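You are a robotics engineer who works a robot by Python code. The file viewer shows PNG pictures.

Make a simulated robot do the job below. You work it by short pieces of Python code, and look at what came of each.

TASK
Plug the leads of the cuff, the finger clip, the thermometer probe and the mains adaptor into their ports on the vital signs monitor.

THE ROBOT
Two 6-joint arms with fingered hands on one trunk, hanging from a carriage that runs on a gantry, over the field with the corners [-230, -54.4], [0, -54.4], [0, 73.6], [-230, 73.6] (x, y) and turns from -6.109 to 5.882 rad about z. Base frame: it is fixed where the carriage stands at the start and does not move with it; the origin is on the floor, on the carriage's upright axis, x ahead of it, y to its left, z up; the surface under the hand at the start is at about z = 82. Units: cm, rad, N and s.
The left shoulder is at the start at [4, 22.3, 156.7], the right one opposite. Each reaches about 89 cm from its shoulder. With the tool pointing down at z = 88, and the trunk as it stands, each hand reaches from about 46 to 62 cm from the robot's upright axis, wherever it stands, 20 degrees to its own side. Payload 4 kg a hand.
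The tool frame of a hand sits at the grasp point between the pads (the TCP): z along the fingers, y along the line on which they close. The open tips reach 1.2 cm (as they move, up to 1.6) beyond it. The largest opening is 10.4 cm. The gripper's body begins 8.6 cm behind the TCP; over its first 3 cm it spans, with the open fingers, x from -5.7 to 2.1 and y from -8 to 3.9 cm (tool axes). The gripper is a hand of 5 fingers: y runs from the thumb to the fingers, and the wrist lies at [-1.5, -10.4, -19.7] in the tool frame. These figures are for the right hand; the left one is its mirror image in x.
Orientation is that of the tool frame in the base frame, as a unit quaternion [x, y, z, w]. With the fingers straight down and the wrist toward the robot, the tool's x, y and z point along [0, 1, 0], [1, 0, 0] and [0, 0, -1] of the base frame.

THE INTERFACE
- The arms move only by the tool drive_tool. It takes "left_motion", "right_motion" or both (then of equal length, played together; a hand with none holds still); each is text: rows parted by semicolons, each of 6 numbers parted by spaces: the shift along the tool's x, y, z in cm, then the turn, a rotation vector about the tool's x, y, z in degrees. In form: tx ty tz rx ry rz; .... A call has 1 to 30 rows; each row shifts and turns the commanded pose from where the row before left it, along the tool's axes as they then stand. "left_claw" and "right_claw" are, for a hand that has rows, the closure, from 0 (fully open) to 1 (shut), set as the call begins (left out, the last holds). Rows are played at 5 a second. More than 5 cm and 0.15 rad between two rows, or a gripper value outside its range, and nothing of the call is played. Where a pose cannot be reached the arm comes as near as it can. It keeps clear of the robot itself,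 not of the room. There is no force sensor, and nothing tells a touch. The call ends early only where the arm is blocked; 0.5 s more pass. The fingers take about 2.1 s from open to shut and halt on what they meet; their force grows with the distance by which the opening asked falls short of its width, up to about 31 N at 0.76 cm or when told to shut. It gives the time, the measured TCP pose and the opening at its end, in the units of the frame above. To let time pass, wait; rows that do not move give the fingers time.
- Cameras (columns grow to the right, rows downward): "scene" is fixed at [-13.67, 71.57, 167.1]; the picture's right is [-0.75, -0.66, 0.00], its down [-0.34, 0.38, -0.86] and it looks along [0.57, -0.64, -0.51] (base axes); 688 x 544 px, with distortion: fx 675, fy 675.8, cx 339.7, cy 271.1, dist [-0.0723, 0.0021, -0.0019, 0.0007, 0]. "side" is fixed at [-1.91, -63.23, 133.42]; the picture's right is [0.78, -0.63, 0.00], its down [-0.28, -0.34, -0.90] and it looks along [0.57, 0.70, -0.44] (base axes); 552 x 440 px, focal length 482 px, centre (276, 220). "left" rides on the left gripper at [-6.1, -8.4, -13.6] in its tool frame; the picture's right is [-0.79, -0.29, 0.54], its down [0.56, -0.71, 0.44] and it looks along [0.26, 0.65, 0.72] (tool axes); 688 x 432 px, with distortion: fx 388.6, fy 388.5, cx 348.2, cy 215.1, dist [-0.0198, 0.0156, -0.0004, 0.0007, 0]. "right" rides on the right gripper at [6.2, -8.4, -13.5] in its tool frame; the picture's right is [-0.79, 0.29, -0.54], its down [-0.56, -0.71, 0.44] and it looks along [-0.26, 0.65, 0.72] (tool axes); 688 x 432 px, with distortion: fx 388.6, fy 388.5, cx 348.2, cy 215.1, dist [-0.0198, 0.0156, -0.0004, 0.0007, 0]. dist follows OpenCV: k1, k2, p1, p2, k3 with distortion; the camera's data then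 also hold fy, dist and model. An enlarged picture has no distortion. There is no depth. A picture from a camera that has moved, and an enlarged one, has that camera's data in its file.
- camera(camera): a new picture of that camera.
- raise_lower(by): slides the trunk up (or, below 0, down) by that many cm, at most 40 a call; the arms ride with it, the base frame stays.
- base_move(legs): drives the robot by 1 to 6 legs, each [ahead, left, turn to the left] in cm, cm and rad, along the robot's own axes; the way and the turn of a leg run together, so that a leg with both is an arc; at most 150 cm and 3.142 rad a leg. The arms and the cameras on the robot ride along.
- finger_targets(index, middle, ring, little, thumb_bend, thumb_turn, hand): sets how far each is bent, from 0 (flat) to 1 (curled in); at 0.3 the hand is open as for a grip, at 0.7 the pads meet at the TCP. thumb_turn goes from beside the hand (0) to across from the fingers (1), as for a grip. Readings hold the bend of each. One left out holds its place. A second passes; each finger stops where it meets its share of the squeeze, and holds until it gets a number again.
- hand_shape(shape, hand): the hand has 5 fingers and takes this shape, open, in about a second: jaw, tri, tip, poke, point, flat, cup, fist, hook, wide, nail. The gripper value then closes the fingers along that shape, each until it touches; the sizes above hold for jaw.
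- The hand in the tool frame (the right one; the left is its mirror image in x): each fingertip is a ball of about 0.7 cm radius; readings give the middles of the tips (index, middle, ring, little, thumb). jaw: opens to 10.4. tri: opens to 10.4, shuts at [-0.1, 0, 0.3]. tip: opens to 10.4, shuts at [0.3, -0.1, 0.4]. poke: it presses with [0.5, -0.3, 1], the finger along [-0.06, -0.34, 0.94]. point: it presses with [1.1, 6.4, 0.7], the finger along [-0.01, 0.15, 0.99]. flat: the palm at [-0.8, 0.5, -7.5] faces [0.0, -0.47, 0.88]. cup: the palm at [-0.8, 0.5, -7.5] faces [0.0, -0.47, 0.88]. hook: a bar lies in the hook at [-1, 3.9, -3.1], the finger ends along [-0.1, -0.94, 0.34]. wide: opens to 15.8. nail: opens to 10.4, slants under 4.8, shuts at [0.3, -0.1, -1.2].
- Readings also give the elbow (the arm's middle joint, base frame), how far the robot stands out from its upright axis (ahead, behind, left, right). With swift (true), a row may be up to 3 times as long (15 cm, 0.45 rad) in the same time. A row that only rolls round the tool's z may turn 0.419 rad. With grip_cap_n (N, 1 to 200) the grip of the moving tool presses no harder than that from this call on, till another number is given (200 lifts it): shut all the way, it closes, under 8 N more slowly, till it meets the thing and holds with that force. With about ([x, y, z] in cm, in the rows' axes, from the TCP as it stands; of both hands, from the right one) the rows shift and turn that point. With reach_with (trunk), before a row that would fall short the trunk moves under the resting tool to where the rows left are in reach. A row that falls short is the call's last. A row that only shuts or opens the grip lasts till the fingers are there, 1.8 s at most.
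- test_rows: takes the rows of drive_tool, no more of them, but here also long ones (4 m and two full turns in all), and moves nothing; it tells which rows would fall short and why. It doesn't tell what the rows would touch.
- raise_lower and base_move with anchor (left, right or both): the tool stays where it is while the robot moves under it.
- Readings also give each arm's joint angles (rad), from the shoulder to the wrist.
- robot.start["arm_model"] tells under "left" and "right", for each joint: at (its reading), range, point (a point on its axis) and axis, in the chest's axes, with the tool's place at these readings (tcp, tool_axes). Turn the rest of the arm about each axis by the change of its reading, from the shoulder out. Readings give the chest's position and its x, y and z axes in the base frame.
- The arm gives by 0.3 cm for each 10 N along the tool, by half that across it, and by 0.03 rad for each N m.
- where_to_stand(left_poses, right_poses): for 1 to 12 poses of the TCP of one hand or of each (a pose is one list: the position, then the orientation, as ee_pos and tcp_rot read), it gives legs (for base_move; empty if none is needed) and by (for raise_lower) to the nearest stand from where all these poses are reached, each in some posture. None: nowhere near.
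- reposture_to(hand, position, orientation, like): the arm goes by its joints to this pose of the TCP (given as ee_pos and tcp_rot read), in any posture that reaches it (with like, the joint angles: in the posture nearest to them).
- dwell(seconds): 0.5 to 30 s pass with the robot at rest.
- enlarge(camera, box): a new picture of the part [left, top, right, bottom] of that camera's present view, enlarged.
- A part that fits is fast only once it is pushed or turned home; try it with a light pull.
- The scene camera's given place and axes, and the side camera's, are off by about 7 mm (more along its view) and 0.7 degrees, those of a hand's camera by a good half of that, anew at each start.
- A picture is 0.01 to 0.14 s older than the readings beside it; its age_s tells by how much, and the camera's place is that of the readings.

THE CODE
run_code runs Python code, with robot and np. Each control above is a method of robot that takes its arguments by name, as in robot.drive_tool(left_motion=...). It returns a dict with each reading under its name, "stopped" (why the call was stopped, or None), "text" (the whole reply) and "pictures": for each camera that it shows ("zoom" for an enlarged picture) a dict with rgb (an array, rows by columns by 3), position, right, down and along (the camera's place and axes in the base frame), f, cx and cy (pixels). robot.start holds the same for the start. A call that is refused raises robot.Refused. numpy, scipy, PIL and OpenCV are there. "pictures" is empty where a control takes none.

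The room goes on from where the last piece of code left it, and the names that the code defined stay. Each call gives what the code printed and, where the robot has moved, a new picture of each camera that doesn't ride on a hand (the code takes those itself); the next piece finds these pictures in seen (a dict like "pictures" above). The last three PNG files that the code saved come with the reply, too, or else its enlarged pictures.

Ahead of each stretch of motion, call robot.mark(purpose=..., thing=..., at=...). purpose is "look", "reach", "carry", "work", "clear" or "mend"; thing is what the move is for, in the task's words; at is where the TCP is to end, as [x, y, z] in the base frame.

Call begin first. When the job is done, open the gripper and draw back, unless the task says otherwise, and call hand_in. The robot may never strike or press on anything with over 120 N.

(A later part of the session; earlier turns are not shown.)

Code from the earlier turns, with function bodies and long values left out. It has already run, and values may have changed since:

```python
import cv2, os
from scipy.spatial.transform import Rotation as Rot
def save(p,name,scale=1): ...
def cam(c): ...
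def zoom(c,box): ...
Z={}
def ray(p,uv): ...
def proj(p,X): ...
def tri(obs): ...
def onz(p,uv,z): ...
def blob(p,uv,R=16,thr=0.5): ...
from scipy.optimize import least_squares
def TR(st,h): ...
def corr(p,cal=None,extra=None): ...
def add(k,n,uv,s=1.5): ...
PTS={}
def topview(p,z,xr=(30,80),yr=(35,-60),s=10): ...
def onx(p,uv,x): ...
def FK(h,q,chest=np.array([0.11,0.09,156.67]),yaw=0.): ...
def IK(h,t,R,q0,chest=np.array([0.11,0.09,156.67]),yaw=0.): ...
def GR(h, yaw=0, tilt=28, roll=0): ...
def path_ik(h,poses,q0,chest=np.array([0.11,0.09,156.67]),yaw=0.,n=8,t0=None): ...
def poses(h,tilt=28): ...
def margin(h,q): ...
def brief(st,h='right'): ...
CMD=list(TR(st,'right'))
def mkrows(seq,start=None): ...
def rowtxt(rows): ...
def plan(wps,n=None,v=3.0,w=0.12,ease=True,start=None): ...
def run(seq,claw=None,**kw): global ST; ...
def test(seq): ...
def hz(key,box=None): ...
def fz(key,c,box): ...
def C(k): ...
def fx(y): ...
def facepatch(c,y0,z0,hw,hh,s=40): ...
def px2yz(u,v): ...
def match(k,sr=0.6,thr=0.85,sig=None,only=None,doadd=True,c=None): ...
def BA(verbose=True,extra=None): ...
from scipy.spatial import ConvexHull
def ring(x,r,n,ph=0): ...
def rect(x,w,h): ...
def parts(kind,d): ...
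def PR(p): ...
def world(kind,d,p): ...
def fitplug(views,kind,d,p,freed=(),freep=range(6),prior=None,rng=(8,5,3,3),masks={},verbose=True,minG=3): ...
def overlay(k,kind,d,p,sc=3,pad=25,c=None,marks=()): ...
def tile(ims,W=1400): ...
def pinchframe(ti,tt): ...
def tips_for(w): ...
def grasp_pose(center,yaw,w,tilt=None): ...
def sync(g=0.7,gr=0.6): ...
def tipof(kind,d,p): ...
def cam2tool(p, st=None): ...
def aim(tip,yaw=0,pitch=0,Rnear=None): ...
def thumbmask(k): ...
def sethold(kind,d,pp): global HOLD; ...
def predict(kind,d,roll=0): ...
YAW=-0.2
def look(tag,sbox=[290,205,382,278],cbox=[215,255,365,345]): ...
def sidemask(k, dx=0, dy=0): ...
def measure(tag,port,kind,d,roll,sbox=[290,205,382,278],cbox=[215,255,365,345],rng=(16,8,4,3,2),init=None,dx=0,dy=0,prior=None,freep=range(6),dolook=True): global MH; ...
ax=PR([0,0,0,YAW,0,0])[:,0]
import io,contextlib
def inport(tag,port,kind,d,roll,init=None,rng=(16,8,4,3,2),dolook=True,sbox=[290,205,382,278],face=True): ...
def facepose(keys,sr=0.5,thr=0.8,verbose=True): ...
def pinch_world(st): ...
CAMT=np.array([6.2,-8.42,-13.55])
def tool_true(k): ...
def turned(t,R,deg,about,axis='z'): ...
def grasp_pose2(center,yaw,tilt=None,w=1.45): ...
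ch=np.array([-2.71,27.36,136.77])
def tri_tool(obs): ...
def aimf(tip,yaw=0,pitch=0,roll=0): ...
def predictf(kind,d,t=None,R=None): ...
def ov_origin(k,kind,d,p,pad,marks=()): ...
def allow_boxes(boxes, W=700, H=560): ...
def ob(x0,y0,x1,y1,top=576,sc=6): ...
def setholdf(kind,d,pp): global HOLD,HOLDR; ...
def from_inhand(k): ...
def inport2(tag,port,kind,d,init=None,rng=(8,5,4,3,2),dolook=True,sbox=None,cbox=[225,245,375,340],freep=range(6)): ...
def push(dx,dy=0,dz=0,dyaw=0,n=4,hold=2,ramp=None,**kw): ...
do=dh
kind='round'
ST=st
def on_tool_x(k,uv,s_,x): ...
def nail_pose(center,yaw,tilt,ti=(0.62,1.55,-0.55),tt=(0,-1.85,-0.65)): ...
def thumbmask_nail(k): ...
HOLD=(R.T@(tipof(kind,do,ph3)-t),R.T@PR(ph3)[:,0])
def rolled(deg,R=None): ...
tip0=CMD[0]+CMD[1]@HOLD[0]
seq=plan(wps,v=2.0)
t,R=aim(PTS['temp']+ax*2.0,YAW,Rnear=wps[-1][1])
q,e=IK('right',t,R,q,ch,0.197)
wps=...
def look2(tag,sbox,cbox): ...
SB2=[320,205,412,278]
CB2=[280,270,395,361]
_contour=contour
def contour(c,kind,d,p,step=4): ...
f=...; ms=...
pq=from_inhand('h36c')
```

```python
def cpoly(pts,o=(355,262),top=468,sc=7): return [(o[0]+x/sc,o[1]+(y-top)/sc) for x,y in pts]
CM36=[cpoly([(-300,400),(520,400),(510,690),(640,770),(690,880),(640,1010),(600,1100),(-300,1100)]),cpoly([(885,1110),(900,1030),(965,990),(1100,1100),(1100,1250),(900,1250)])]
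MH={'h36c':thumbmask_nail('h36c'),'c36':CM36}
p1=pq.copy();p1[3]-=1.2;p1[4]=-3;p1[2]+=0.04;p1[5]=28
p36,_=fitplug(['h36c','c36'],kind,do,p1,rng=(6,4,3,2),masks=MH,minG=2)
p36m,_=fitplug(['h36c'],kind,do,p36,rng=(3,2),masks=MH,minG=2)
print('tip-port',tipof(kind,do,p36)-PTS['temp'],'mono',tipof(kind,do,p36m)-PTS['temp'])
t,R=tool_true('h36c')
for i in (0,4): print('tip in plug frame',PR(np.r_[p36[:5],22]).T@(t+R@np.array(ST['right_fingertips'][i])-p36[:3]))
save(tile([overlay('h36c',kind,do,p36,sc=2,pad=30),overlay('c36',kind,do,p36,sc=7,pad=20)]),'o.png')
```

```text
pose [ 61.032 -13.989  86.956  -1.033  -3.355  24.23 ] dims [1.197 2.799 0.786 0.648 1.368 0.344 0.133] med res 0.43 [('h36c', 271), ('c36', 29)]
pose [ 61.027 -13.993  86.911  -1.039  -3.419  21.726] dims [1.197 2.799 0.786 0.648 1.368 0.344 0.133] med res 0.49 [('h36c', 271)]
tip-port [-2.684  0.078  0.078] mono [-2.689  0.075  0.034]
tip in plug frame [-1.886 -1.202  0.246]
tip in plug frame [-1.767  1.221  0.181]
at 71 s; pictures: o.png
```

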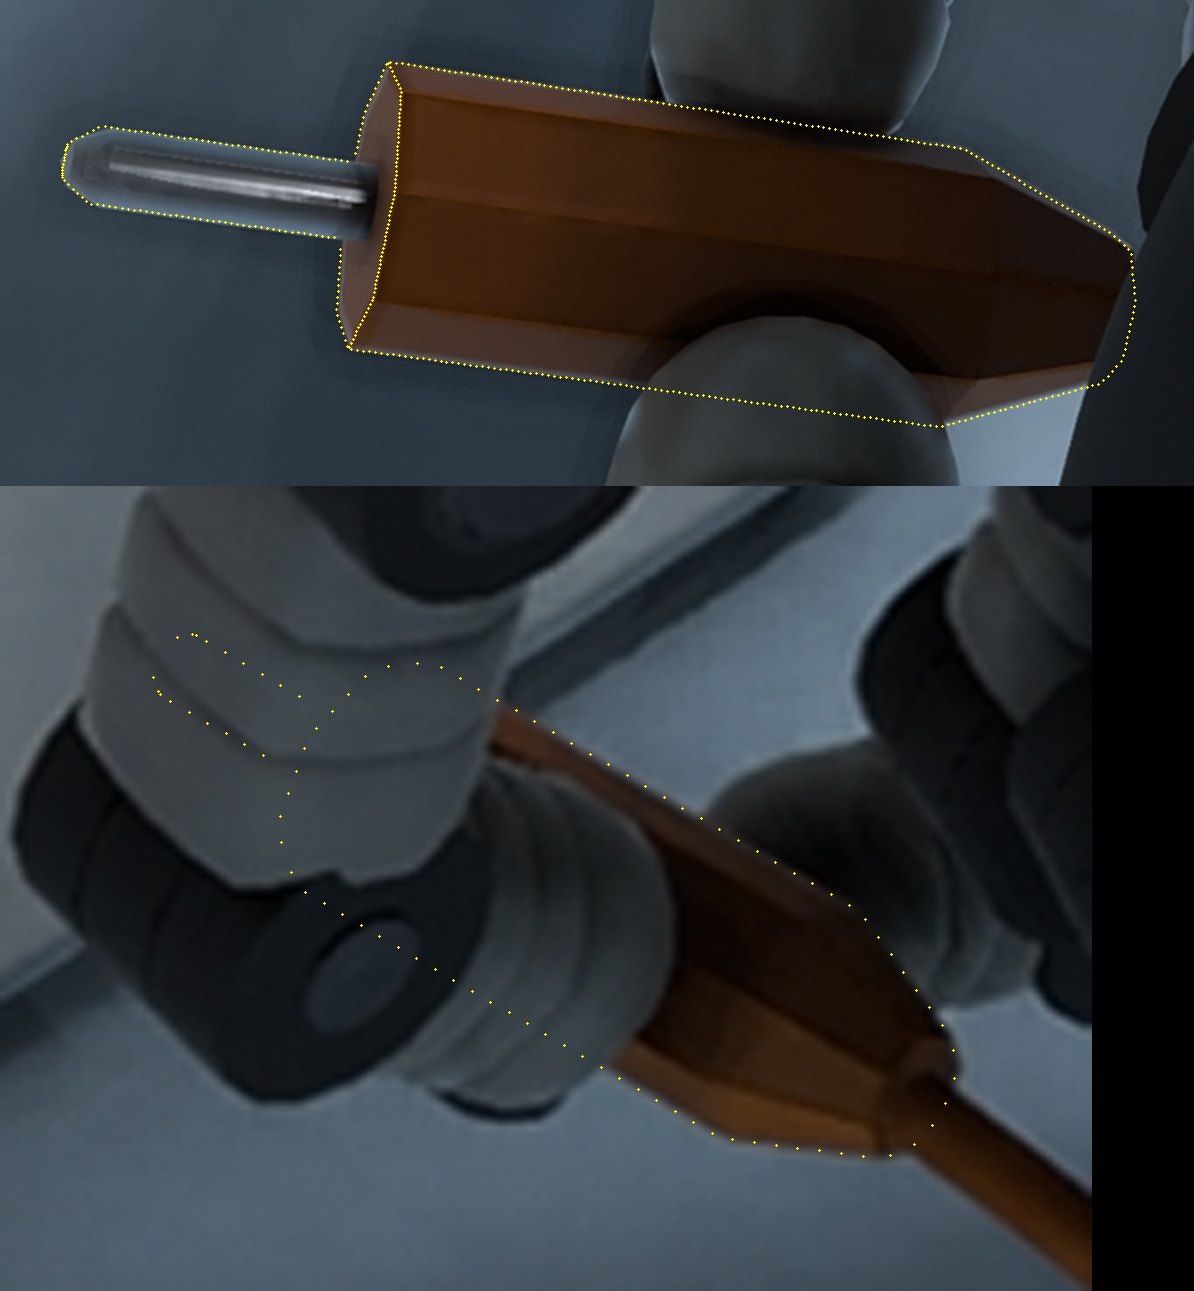

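```python
print(C('h36c')['position'])
p36[2]-=0.015
setholdf(kind,do,p36);t36,R36=tool_true('h36c');INH=(R36.T@(p36[:3]-t36),R36.T@PR(p36))
w=aim(PTS['temp']+[-0.5,0,-0.02],0.3,-3.6)
print(w[0]-CMD[0])
robot.mark(purpose='carry',thing="the thermometer probe's plug",at=w[0].round(1).tolist())
st=run(plan([w],n=4))
look2('37',SB2,CB2);print(C('h37c')['position'])
save(tile([Z['h37a']['rgb'],Z['h37c']['rgb'],Z['s37']['rgb'],Z['c37']['rgb']]),'o.png')
```

```text
[ 62.807 -12.635 103.055]
[ 2.185 -0.157 -0.098]
t 72.6 stopped None pos [61.18, -14.08, 85.65] q [0.959, -0.167, 0.141, -0.178] w 0.79 tips [0.68, 0.93, -1.18] [0.08, -1.42, -1.27] bend [0.74, 0.98, 1.0, 1.0, 0.5, 1.0] j [0.492, 0.38, 0.0, 0.979, 0.033, -1.407, 2.009] chest [-2.8, 27.33, 136.72]
  read-cmd [-0.099 -0.095 -0.207] [0.099 0.239 0.118]
[ 64.65  -13.061 103.011]
at 73 s; pictures: scene, side, o.png
```

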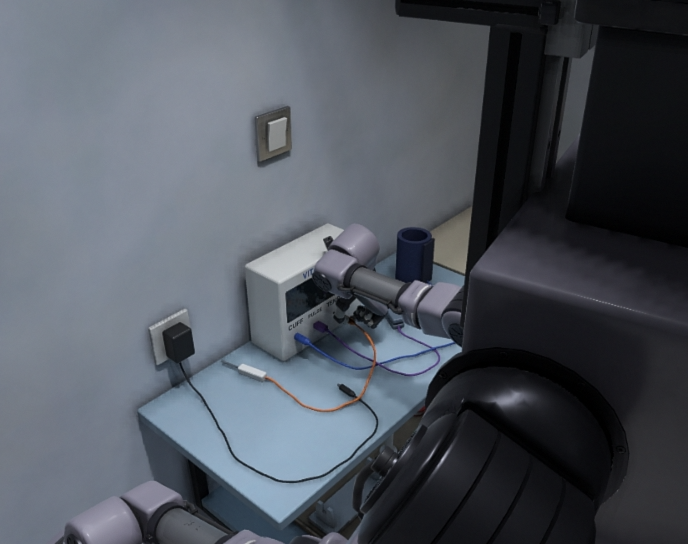

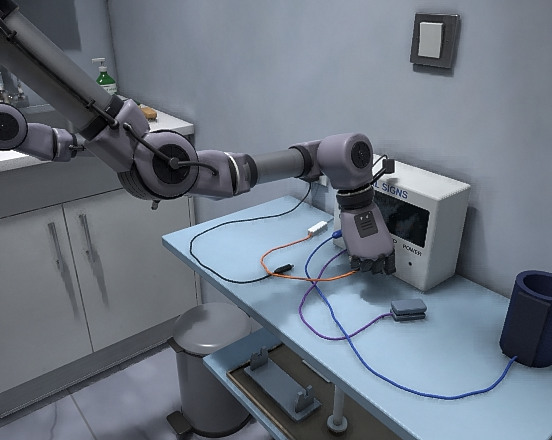

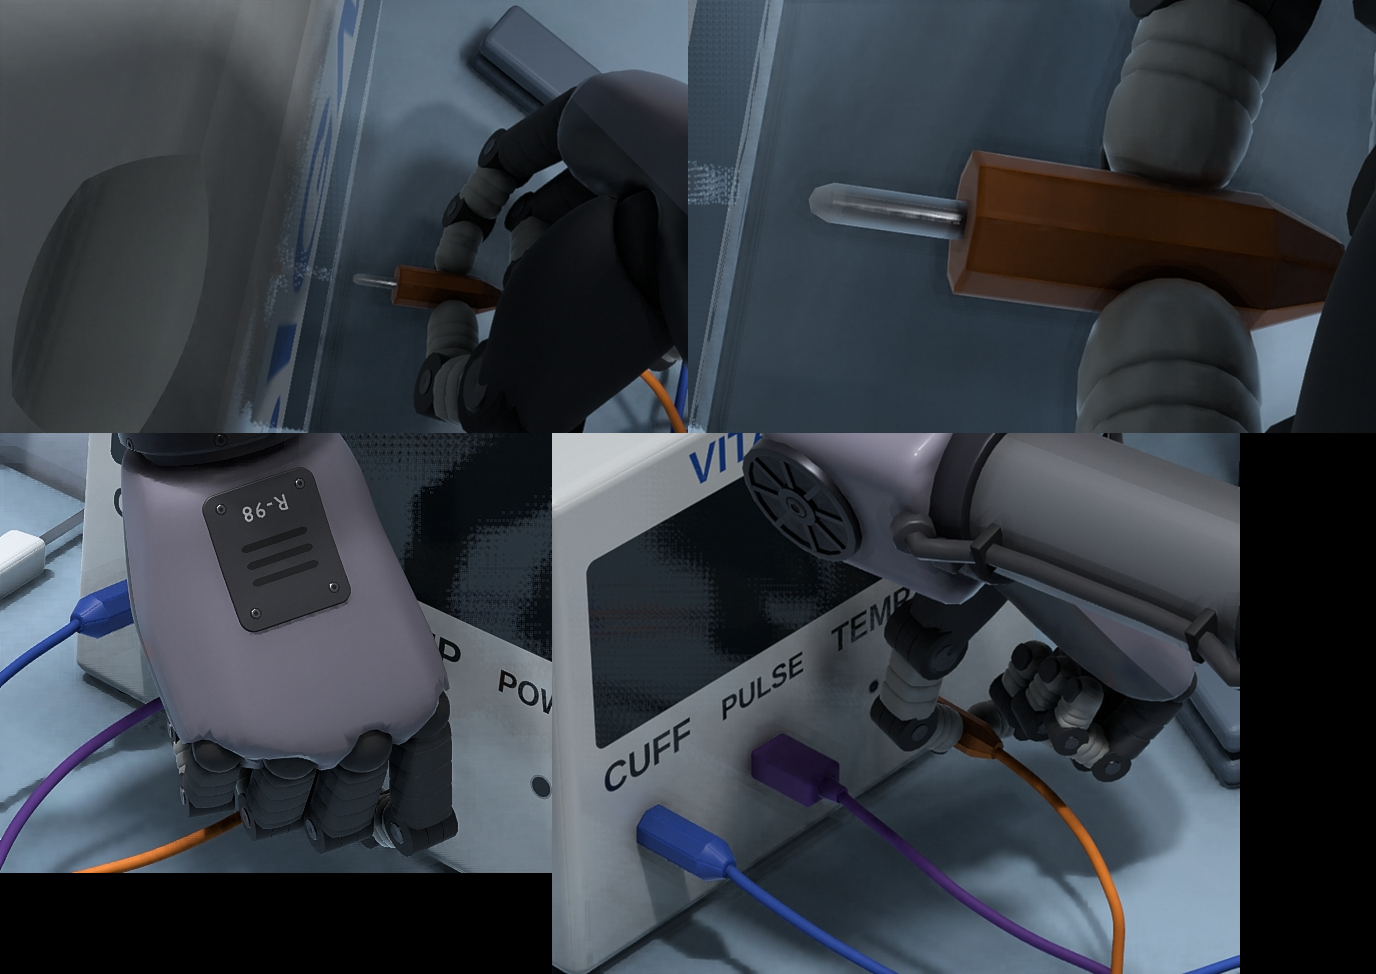

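```python
def rot_of(tag):
    Ra=TR(Z['h'+tag+'c']['st'],'right')[1];Rb=cam2tool(Z['h'+tag+'c'])[1];return Rot.from_matrix([Ra,Rb]).mean().as_matrix()
def track(a,b,patches,tA,sr=22,verbose=True):
    # patches: (camera letter, centre px in picture a, half size, tool-frame depth guess point); returns true tool position at b
    RA,RB=rot_of(a),rot_of(b);tB0=tA+np.array(Z['h'+b+'c']['st']['right_ee_pos'])-np.array(Z['h'+a+'c']['st']['right_ee_pos']);obs=[]
    for cl,uv,hs,near in patches:
        ca,cb=C(cl+a),C(cl+b);o,dd=ray(ca,uv);X=o+dd*((tA+RA@np.array(near)-o)@dd);xl=RA.T@(X-tA)
        g=lambda k:cv2.GaussianBlur(Z[k]['rgb'].astype(np.float32).mean(2),(0,0),0.8)
        A,B=g(cl+a),g(cl+b);u,v=uv;T=A[v-hs:v+hs+1,u-hs:u+hs+1];pu,pv=np.round(proj(cb,tB0+RB@xl)).astype(int)
        x0,y0=max(pu-hs-sr,0),max(pv-hs-sr,0);W=B[y0:pv+hs+sr+1,x0:pu+hs+sr+1]
        m=cv2.matchTemplate(W,T,cv2.TM_CCOEFF_NORMED);j,i=np.unravel_index(m.argmax(),m.shape)
        if j in(0,m.shape[0]-1) or i in(0,m.shape[1]-1) or m[j,i]<0.8: print('lost',cl,uv,m[j,i]);continue
        gx=(m[j,i+1]-m[j,i-1])/2;gy=(m[j+1,i]-m[j-1,i])/2;Hh=np.array([[m[j,i+1]-2*m[j,i]+m[j,i-1],(m[j+1,i+1]-m[j+1,i-1]-m[j-1,i+1]+m[j-1,i-1])/4],[0,m[j+1,i]-2*m[j,i]+m[j-1,i]]]);Hh[1,0]=Hh[0,1]
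        dxy=np.clip(-np.linalg.solve(Hh,[gx,gy]),-1,1);obs.append((cb,xl,np.array([x0+i+hs,y0+j+hs])+dxy,m[j,i],cl))
    def res(x):
        R=Rot.from_rotvec(x[3:]).as_matrix()@RB
        return np.r_[np.concatenate([(proj(c,x[:3]+R@xl)-uv)/0.4 for c,xl,uv,_,_ in obs]),x[3:]/0.004]
    s=least_squares(res,np.r_[tB0,0,0,0],loss='soft_l1')
    if verbose: print('track',s.x[:3]-tA,'rot',np.degrees(s.x[3:]),'res px',(s.fun[:-3]*0.4).round(1),[round(float(o[3]),2) for o in obs])
    return s.x[:3],Rot.from_rotvec(s.x[3:]).as_matrix()@RB@RA.T
PAT=[('s',(345,410),18,(0.7,3.5,-2.5)),('s',(262,415),16,(-1,3.5,-2.7)),('s',(315,335),18,(-1,4,-7)),('s',(270,167),14,(0,0,-12)),('s',(190,193),14,(-2,0,-12)),
     ('c',(405,322),16,(0,-3.3,-1.8)),('c',(420,250),20,(0,-4,-4.5)),('c',(552,330),18,(-2.8,0.5,-4)),('c',(530,265),18,(-2,-0.5,-5.5)),('c',(600,358),14,(-4.8,2,-4.5))]
t37,dR=track('36','37',PAT,t36)
R37=dR@R36
# in-hand pose now, from the hand camera alone (same camera pose as at stop 36)
c36=C('h36c');pm36,_=fitplug({'h36c':c36},kind,do,p36,rng=(3,2),masks={'h36c':thumbmask_nail('h36c')},minG=2)
c37=dict(c36);c37['rgb']=Z['h37c']['rgb'];pm37,_=fitplug({'h37c':c37},kind,do,pm36,rng=(4,3,2),masks={'h37c':thumbmask_nail('h37c')},minG=2)
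pin=p36+(pm37-pm36)
p37=np.r_[t37+dR@(pin[:3]-t36),Rot.from_matrix(dR@PR(pin)).as_euler('ZYX',degrees=True)]
print(p37,'tip-port',tipof(kind,do,p37)-PTS['temp'])
save(tile([overlay('c37',kind,do,p37,sc=7,pad=20,marks=[PTS['temp']])]),'o.png')
```

```text
lost s (315, 335) 0.74683785
track [ 2.118 -0.355 -0.051] rot [-0.047 -0.138 -0.137] res px [-0.3 -0.1  0.4 -0.1  0.4 -0.2 -0.1 -0.1  0.2 -0.2  0.1  0.1 -0.1  0.4  0.1  0.2 -0.1  0.2] [0.98, 0.96, 0.96, 0.91, 1.0, 0.99, 0.98, 0.99, 0.99]
pose [ 61.027 -13.993  86.903  -1.052  -3.452  21.749] dims [1.197 2.799 0.786 0.648 1.368 0.344 0.133] med res 0.48 [('h36c', 271)]
pose [ 61.025 -14.001  86.885  -1.24   -3.675  20.194] dims [1.197 2.799 0.786 0.648 1.368 0.344 0.133] med res 0.52 [('h37c', 277)]
[ 63.145 -14.327  86.882  -0.346  -3.926  22.877] tip-port [-0.571 -0.243  0.018]
at 73 s; pictures: o.png
```

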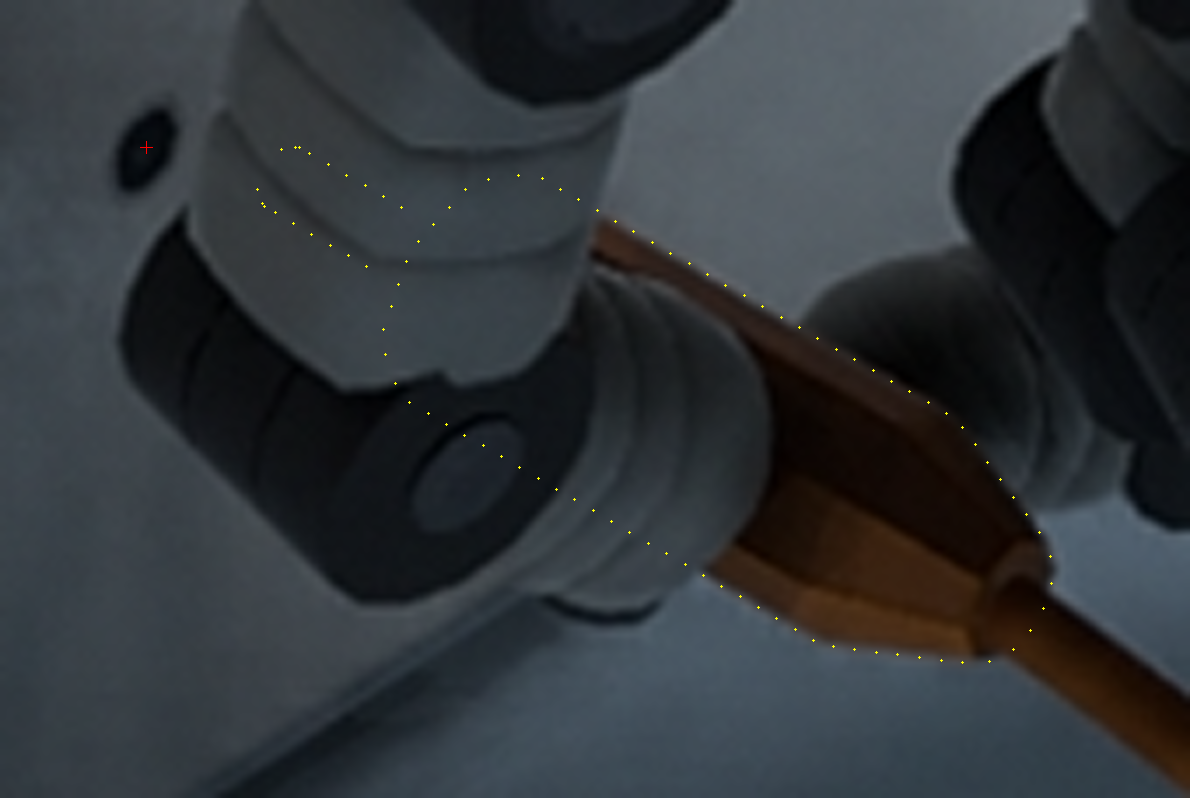

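```python
t1,R1=CMD[0].copy(),CMD[1].copy()
dv=np.array([0.42,0.24,-0.02])
st=run([(t1+dv*[0.4,0.6,0.5],R1),(t1+dv*[0.8,1,1],R1),(t1+dv,R1)])
look2('38',SB2,CB2)
t38,dR=track('36','38',PAT,t36)
def carried(tag,tn,dR,pin): return np.r_[tn+dR@(pin[:3]-t36),Rot.from_matrix(dR@PR(pin)).as_euler('ZYX',degrees=True)]
p38=carried('38',t38,dR,pin)
print(p38,'tip-port',tipof(kind,do,p38)-PTS['temp'])
save(tile([overlay('c38',kind,do,p38,sc=6,pad=20,marks=[PTS['temp']]),Z['h38c']['rgb']]),'o.png')
```

```text
t 73.4 stopped None pos [61.61, -13.72, 85.81] q [0.959, -0.167, 0.141, -0.178] w 0.79 tips [0.68, 0.93, -1.18] [0.08, -1.42, -1.27] bend [0.74, 0.98, 1.0, 1.0, 0.5, 1.0] j [0.511, 0.372, 0.0, 0.953, 0.023, -1.398, 2.007] chest [-2.8, 27.33, 136.72]
  read-cmd [-0.089  0.025 -0.027] [0.099 0.239 0.118]
lost s (315, 335) 0.68240064
track [ 2.592 -0.048 -0.033] rot [-0.122 -0.1   -0.054] res px [-0.7 -0.1  0.3  0.3  0.2 -0.2 -0.1  0.  -0.   0.   0.2 -0.  -0.   0.2  0.  -0.2 -0.1 -0. ] [0.98, 0.93, 0.95, 0.88, 0.99, 0.99, 0.98, 0.98, 0.99]
[ 63.619 -14.016  86.901  -0.228  -3.954  22.826] tip-port [-0.098  0.071  0.038]
at 73 s; pictures: scene, side, o.png
```

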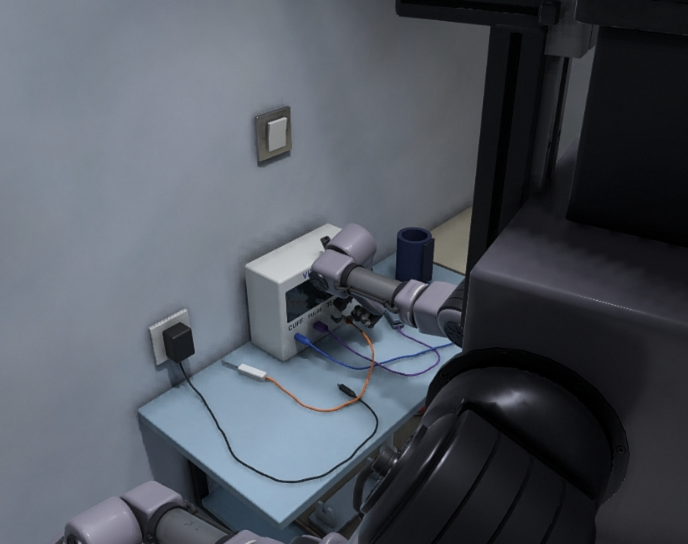

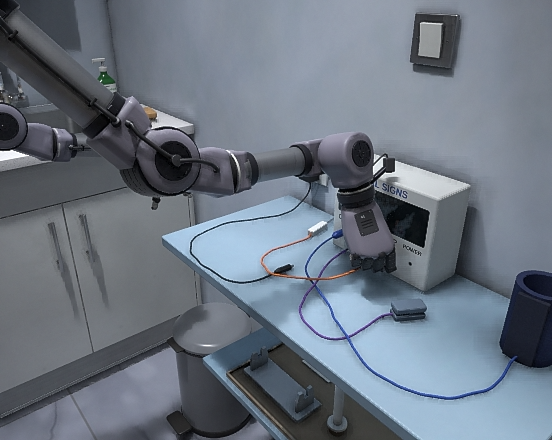

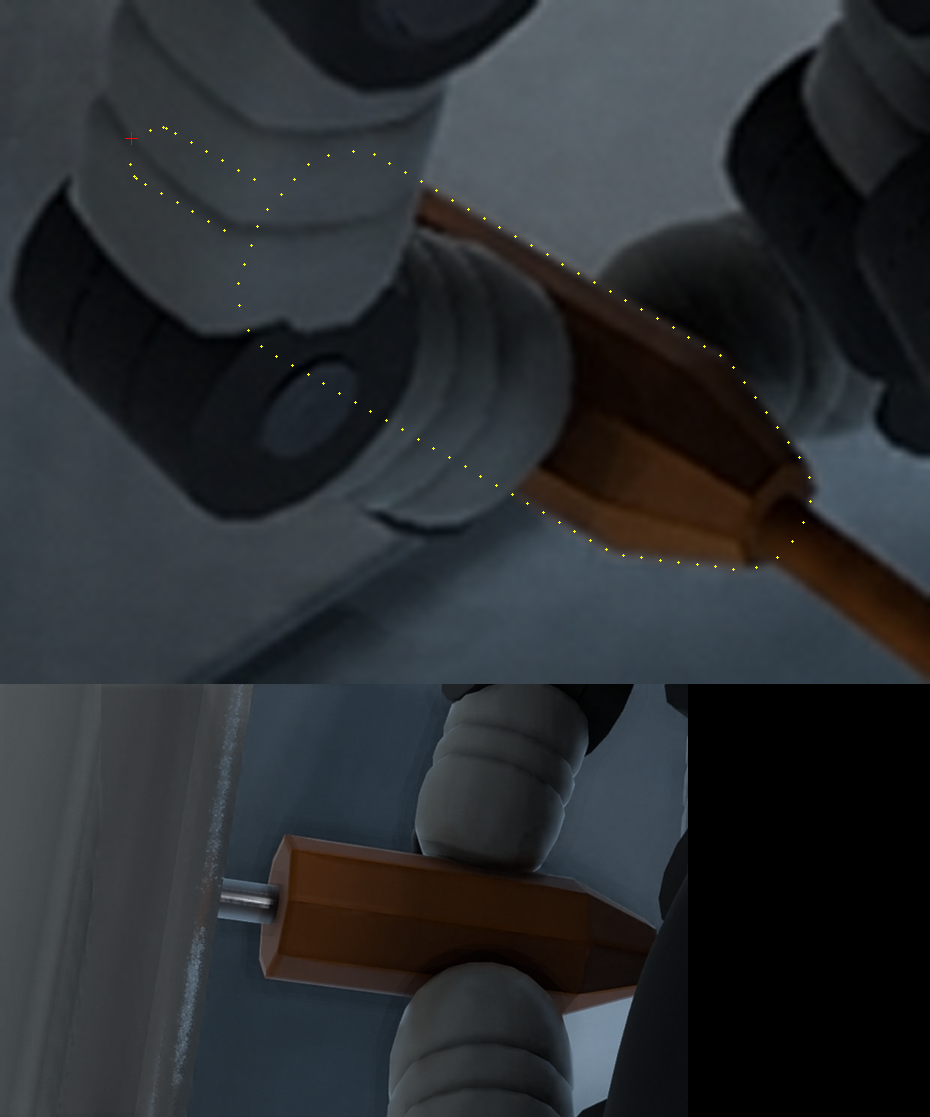

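```python
t1,R1=CMD[0].copy(),CMD[1].copy()
robot.mark(purpose='work',thing="the thermometer probe's plug",at=(t1+ax*1.5).round(1).tolist())
st=run([(t1+np.array(v),R1) for v in([0.05,-0.06,-0.04],[0.2,-0.07,-0.04],[0.4,-0.07,0.0],[0.6,-0.07,0.06],[0.6,-0.07,0.06])])
def scene_plug(tag,pguess,port,kind,d,cm,ref,show=True,use_port=True):
    # plug from the scene camera's view of its rear half, with the pin through the port
    sh=proj(C('c'+tag),pguess[:3])-proj(C('c'+ref[0]),ref[1][:3]);m=[[(x+sh[0],y+sh[1]) for x,y in poly] for poly in cm]
    def prior(p,dd):
        a=PR(p)[:,0];X=p[:3]+a*(PTS[port][0]-p[0])/a[0];back=p[:3]-a*1.85;gb=pguess[:3]-PR(pguess)[:,0]*1.85
        return np.r_[(X-PTS[port])[1:]/0.02*use_port,(back-gb)[1:]/0.04,(p[5]-pguess[5])/3]
    pp,_=fitplug(['c'+tag],kind,d,pguess,rng=(6,4,3,2),masks={'c'+tag:m},prior=prior,minG=2)
    print('gap body-face %.3f'%(PTS[port][0]-pp[0]),'(if rigid with hand %.3f)'%(PTS[port][0]-pguess[0]))
    return pp
look2('39',SB2,CB2)
t39,dR=track('36','39',PAT,t36);p39g=carried('39',t39,dR,pin);print(p39g,'tip-port',tipof(kind,do,p39g)-PTS['temp'],'lag',(CMD[0]-t1)-(t39-t38))
p39=scene_plug('39',p39g,'temp',kind,do,CM36,('36',p36))
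save(tile([overlay('c39',kind,do,p39,sc=6,pad=20,marks=[PTS['temp']]),Z['h39c']['rgb']]),'o.png')
```

```text
t 74.6 stopped None pos [62.21, -13.92, 85.78] q [0.959, -0.168, 0.14, -0.179] w 0.79 tips [0.68, 0.93, -1.18] [0.02, -1.55, -1.32] bend [0.74, 0.98, 1.0, 1.0, 0.5, 1.0] j [0.541, 0.37, 0.0, 0.911, 0.014, -1.382, 2.002] chest [-2.84, 27.33, 136.72]
  read-cmd [-0.089 -0.105 -0.117] [0.244 0.35  0.045]
lost s (315, 335) 0.76842123
track [ 3.134 -0.14   0.048] rot [-0.251 -0.177  0.033] res px [-0.9  0.   0.2  0.1  0.2 -0.1 -0.1  0.1 -0.1 -0.3 -0.1  0.   0.3  0.3 -0.1 -0.1 -0.  -0.1] [0.97, 0.91, 0.86, 0.9, 0.99, 0.99, 0.98, 0.98, 0.98]
[ 64.162 -14.104  86.98   -0.176  -3.89   22.734] tip-port [ 0.446 -0.015  0.115] lag [ 0.058  0.021 -0.02 ]
pose [ 64.099 -14.089  86.916   0.278  -1.92   22.924] dims [1.197 2.799 0.786 0.648 1.368 0.344 0.133] med res 0.12 [('c39', 29)]
gap body-face 0.983 (if rigid with hand 0.920)
at 75 s; pictures: scene, side, o.png
```

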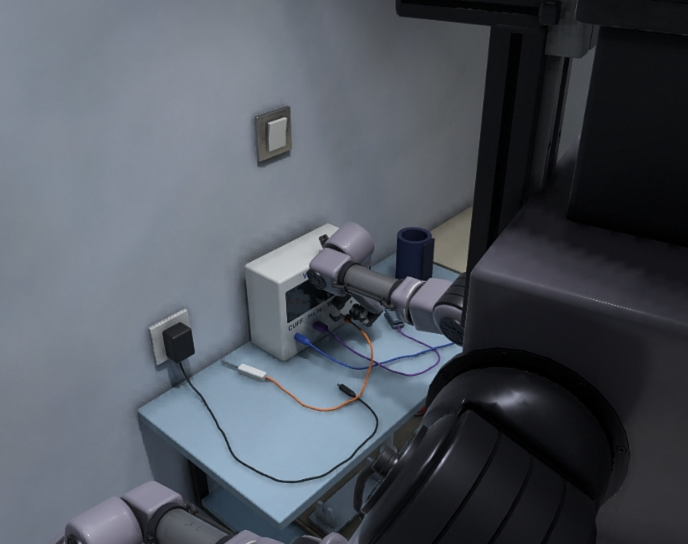

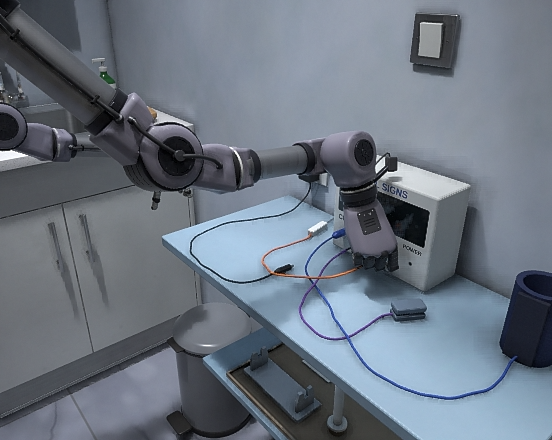

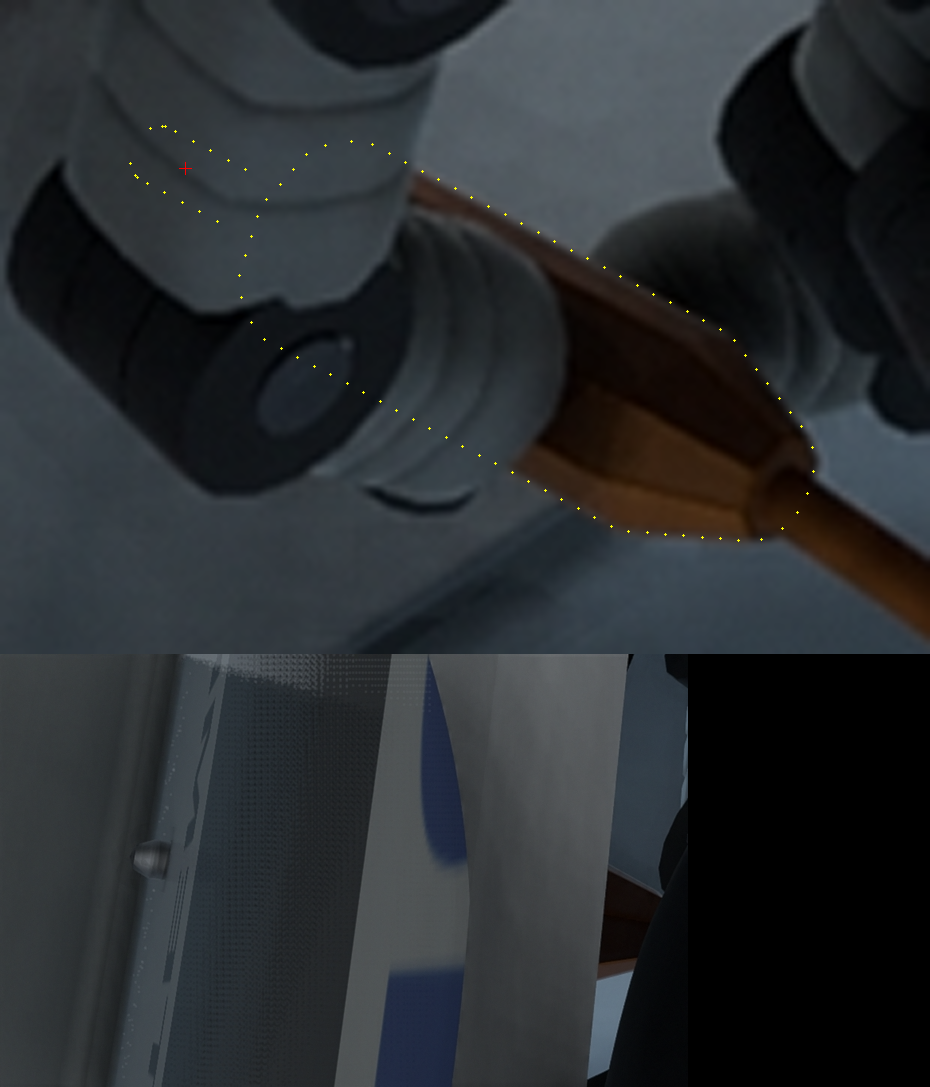

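```python
for uv,z in(((414,385),91),((414,385),89),((478,148),88),((440,215),86.5)): print(onz(C('h36a'),uv,z)-p36[:3])
def push2(dx,dy=0,dz=0,dyaw=0,n=4,hold=2,ramp=None,**kw):
    t1,R1=CMD[0].copy(),CMD[1].copy();pc=t1+R1@np.array([0.38,-0.25,-1.23]);seq=[]
    for i in range(1,n+1):
        f=min(1,i/(ramp or n));t,R=turned(t1,R1,dyaw*f,pc);seq.append((t+ax*dx*i/n+[0,dy*f,dz*f],R))
    return run(seq+[seq[-1]]*hold,**kw)
tc=CMD[0].copy()
st=push2(0.75,0.03,0.15,-2,n=4,ramp=3,claw=1.0,grip_cap_n=9)
look2('40',SB2,CB2)
t40,dR=track('36','40',PAT,t36);p40g=carried('40',t40,dR,pin);print(p40g,'lag',(CMD[0]-tc)-(t40-t39))
pg_=p40g.copy();pg_[3:5]=0;pg_[:3]=p40g[:3]-PR(p40g)[:,0]*1.85+[1.75,0,0]
p40=scene_plug('40',pg_,'temp',kind,do,CM36,('36',p36))
save(tile([overlay('c40',kind,do,p40,sc=6,pad=20,marks=[PTS['temp']]),Z['s40']['rgb']]),'o.png')
```

```text
[-0.279  2.593  4.059]
[-0.62   2.799  2.059]
[-2.102 -4.735  1.059]
[-1.321 -2.605 -0.441]
t 75.9 stopped None pos [62.75, -13.8, 85.8] q [0.956, -0.185, 0.144, -0.175] w 0.71 tips [0.66, 0.76, -1.14] [0.0, -1.26, -1.41] bend [0.75, 1.0, 1.0, 1.0, 0.5, 1.0] j [0.579, 0.36, 0.0, 0.852, -0.005, -1.37, 2.03] chest [-2.77, 27.47, 136.87]
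  read-cmd [-0.309 -0.012 -0.247] [ 0.073  0.282 -0.029]
lost c (530, 265) 0.7623908
track [3.686 0.073 0.105] rot [ 0.555 -0.087  0.575] res px [-2.4  0.2  1.6  7.3  0.3 -1.1 -0.1 -0.1 -0.1 -0.1 -4.8 -0.9 -2.  -1.4  1.   7.8  4.2  3.5] [0.96, 0.86, 0.85, 0.94, 0.94, 0.99, 0.95, 0.91, 0.97]
[ 64.709 -13.953  87.032  -1.703  -3.816  23.447] lag [ 0.208 -0.186  0.092]
pose [ 64.398 -14.046  86.951  -2.682   0.739  24.159] dims [1.197 2.799 0.786 0.648 1.368 0.344 0.133] med res 0.23 [('c40', 31)]
gap body-face 0.684 (if rigid with hand 0.468)
at 76 s; pictures: scene, side, o.png
```

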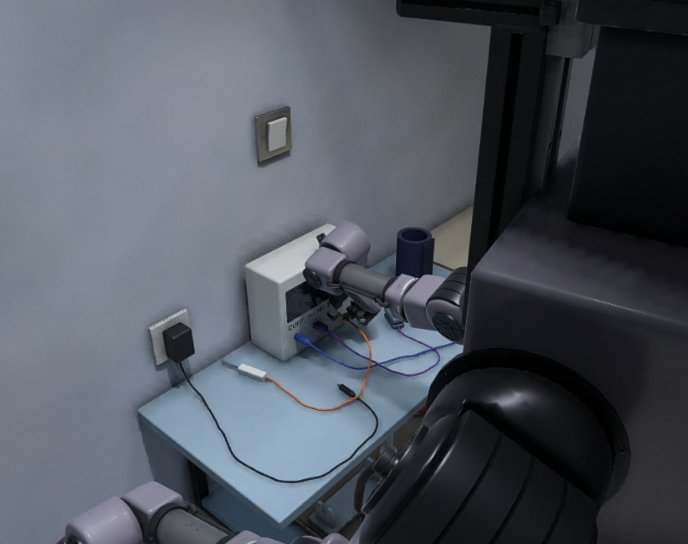

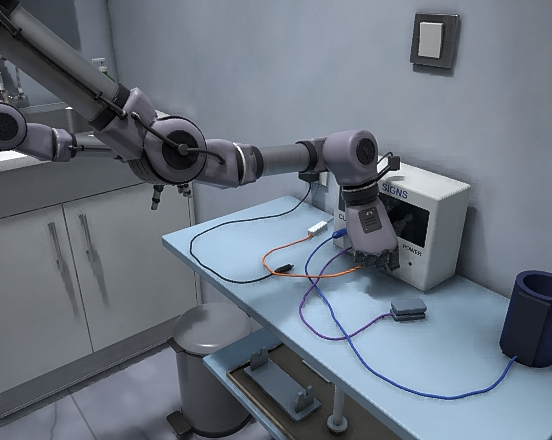

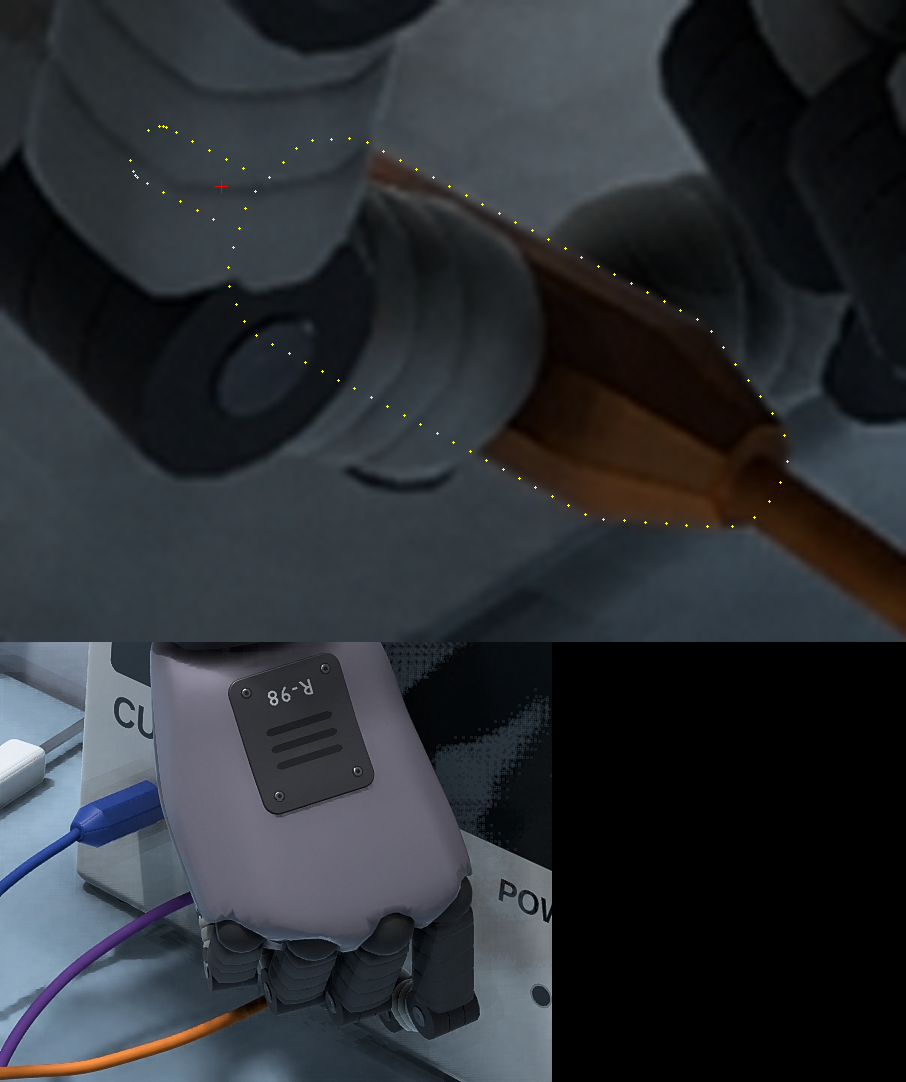

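```python
PAT2=[('s',(345,410),18,(0.7,3.5,-2.5)),('s',(270,167),14,(0,0,-12)),('s',(190,193),14,(-2,0,-12)),('s',(238,62),14,(0,-3,-14)),('s',(157,88),14,(-2,-3,-14)),('c',(405,322),16,(0,-3.3,-1.8)),('c',(420,250),20,(0,-4,-4.5)),('c',(660,285),22,(-4.5,2,-9))]
t39,dR39=track('36','39',PAT2,t36);t40,dR=track('36','40',PAT2,t36);p40g=carried('40',t40,dR,pin);print(p40g,'lag',(CMD[0]-tc)-(t40-t39))
for s_,t_,d_ in((Z['h39c']['st'],t39,dR39),(ST,t40,dR)):
    R=d_@R36;a,b=t_+R@np.array(s_['right_fingertips'][0]),t_+R@np.array(s_['right_fingertips'][4]);print(a,b,(a+b)/2-PTS['temp'])
a,b=t36+R36@np.array(Z['h36c']['st']['right_fingertips'][0]),t36+R36@np.array(Z['h36c']['st']['right_fingertips'][4]);print('mid-axis at 36',(a+b)/2-(p36[:3]-PR(p36)[:,0]*1.83))
save(tile([Z['h40a']['rgb'],Z['h40c']['rgb'],cv2.resize(Z['c40']['rgb'][150:400,230:520],None,fx=3,fy=3)]),'o.png')
```

```text
track [ 3.15  -0.159  0.032] rot [-0.317 -0.132 -0.087] res px [-0.4  0.4  0.5 -0.1  0.2  0.1 -0.2 -0.  -0.2  0.  -0.2 -0.3 -0.4  0.1  0.6 -0.2] [0.97, 0.86, 0.9, 0.91, 0.98, 0.99, 0.99, 0.89]
track [ 3.651 -0.076  0.044] rot [-0.14   0.173  0.323] res px [-0.   2.7  0.   0.  -0.   0.1 -0.2  0.1 -0.1 -0.1 -2.1 -0.1 -0.4 -0.3  2.8 -0.2] [0.96, 0.94, 0.94, 0.94, 0.97, 0.99, 0.95, 0.87]
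[ 64.678 -14.096  86.966  -1.909  -3.58   22.742] lag [ 0.259 -0.056  0.138]
[ 62.309 -15.322  86.656] [ 62.343 -12.928  87.591] [-2.756 -0.033  0.166]
[ 62.821 -15.071  86.691] [ 62.745 -13.119  87.57 ] [-2.299 -0.002  0.173]
mid-axis at 36 [-0.01  -0.071  0.216]
at 76 s; pictures: o.png
```

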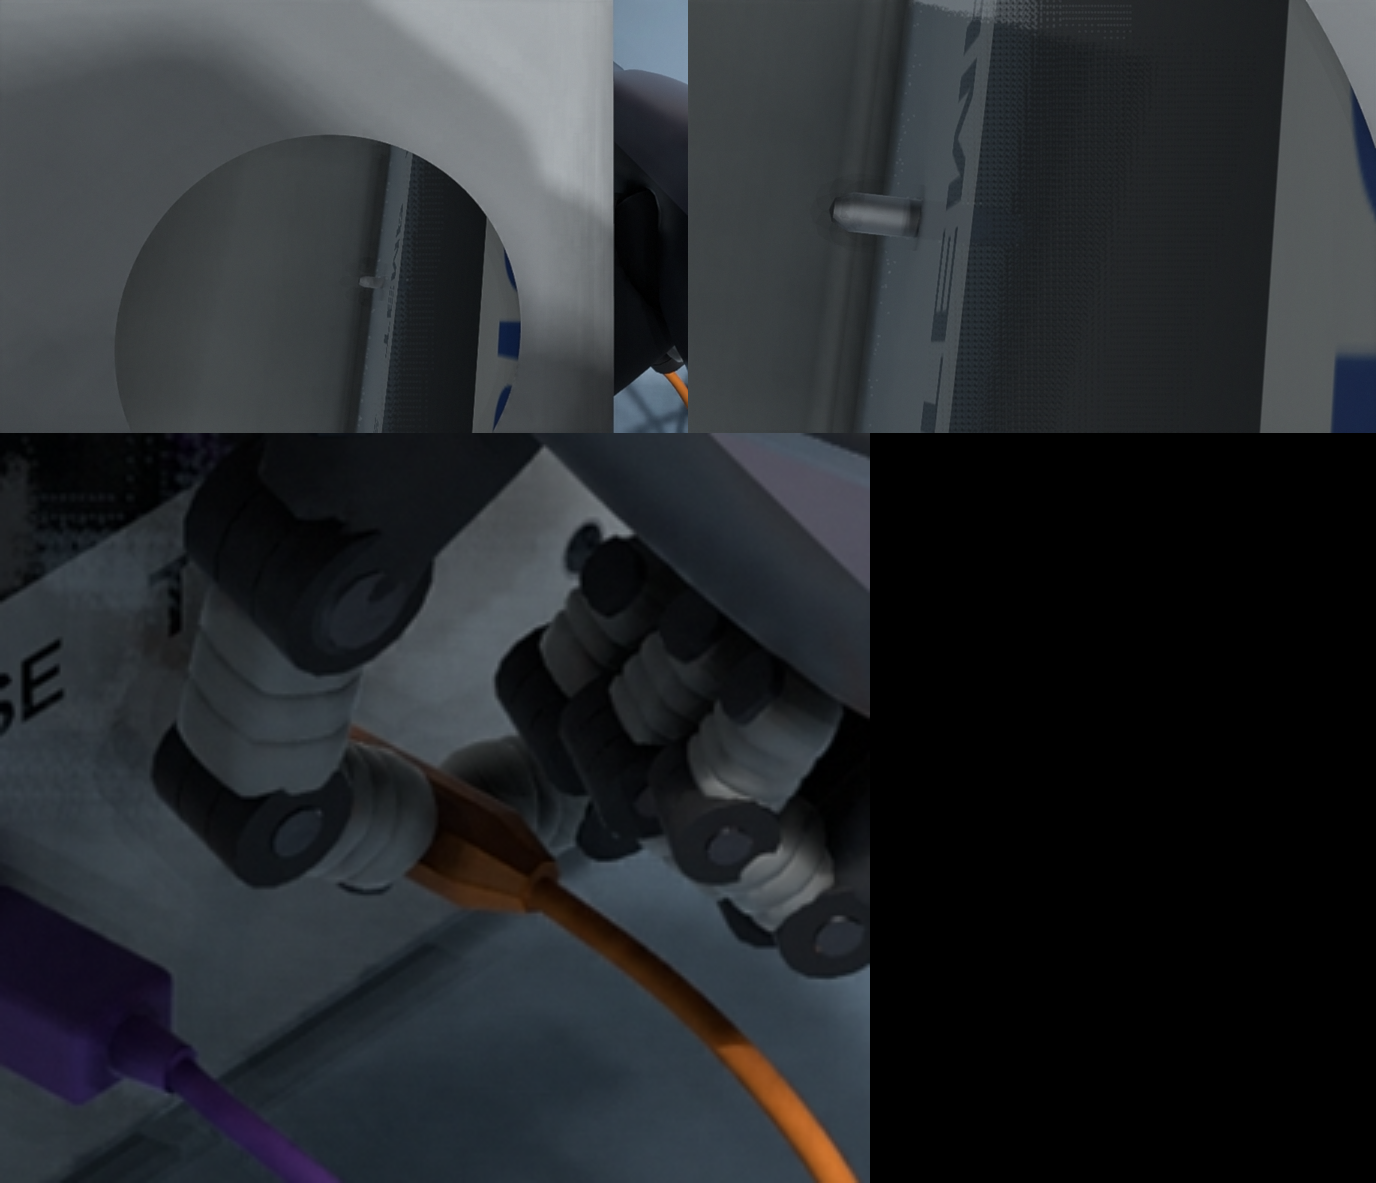

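```python
tc=CMD[0].copy()
st=push2(0.8,-0.05,0.06,2,n=5,ramp=3)
look2('41',SB2,CB2)
t41,dR=track('36','41',PAT2,t36);print('lag',(CMD[0]-tc)-(t41-t40))
R=dR@R36;a,b=t41+R@np.array(ST['right_fingertips'][0]),t41+R@np.array(ST['right_fingertips'][4]);mid=(a+b)/2;print('pinch-port',mid-PTS['temp'])
def guess_from_pinch(mid,port,gap,roll,off=(0.07,-0.21)):
    b=mid+[0,off[0],off[1]];a=PTS[port]-b;a/=np.linalg.norm(a)
    return np.r_[PTS[port]-a*gap,np.degrees(np.arctan2(a[1],a[0])),-np.degrees(np.arcsin(a[2])),roll]
p41=scene_plug('41',guess_from_pinch(mid,'temp',0.05,23),'temp',kind,do,CM36,('36',p36))
save(tile([overlay('c41',kind,do,p41,sc=6,pad=20,marks=[PTS['temp']]),Z['s41']['rgb']]),'o.png')
```

```text
t 77.4 stopped None pos [63.53, -13.7, 85.91] q [0.96, -0.167, 0.14, -0.177] w 0.66 tips [0.66, 0.76, -1.14] [-0.1, -1.35, -1.33] bend [0.75, 1.0, 1.0, 1.0, 0.5, 1.0] j [0.611, 0.36, 0.0, 0.801, -0.01, -1.339, 1.988] chest [-2.8, 27.48, 136.87]
  read-cmd [-0.319  0.14  -0.197] [-0.012  0.384  0.141]
track [ 4.262 -0.235  0.081] rot [-0.39   0.392  0.159] res px [-0.2  4.8  0.4 -0.  -0.   0.3 -0.4  0.1 -0.2 -0.2 -1.7 -0.4 -0.7 -0.1  4.3 -0.5] [0.96, 0.89, 0.9, 0.91, 0.94, 0.98, 0.87, 0.86]
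lag [0.179 0.106 0.023]
pinch-port [-1.693 -0.084  0.182]
pose [ 64.641 -14.083  86.936  -0.02   -1.492  23.222] dims [1.197 2.799 0.786 0.648 1.368 0.344 0.133] med res 0.19 [('c41', 32)]
gap body-face 0.441 (if rigid with hand 0.050)
at 77 s; pictures: scene, side, o.png
```

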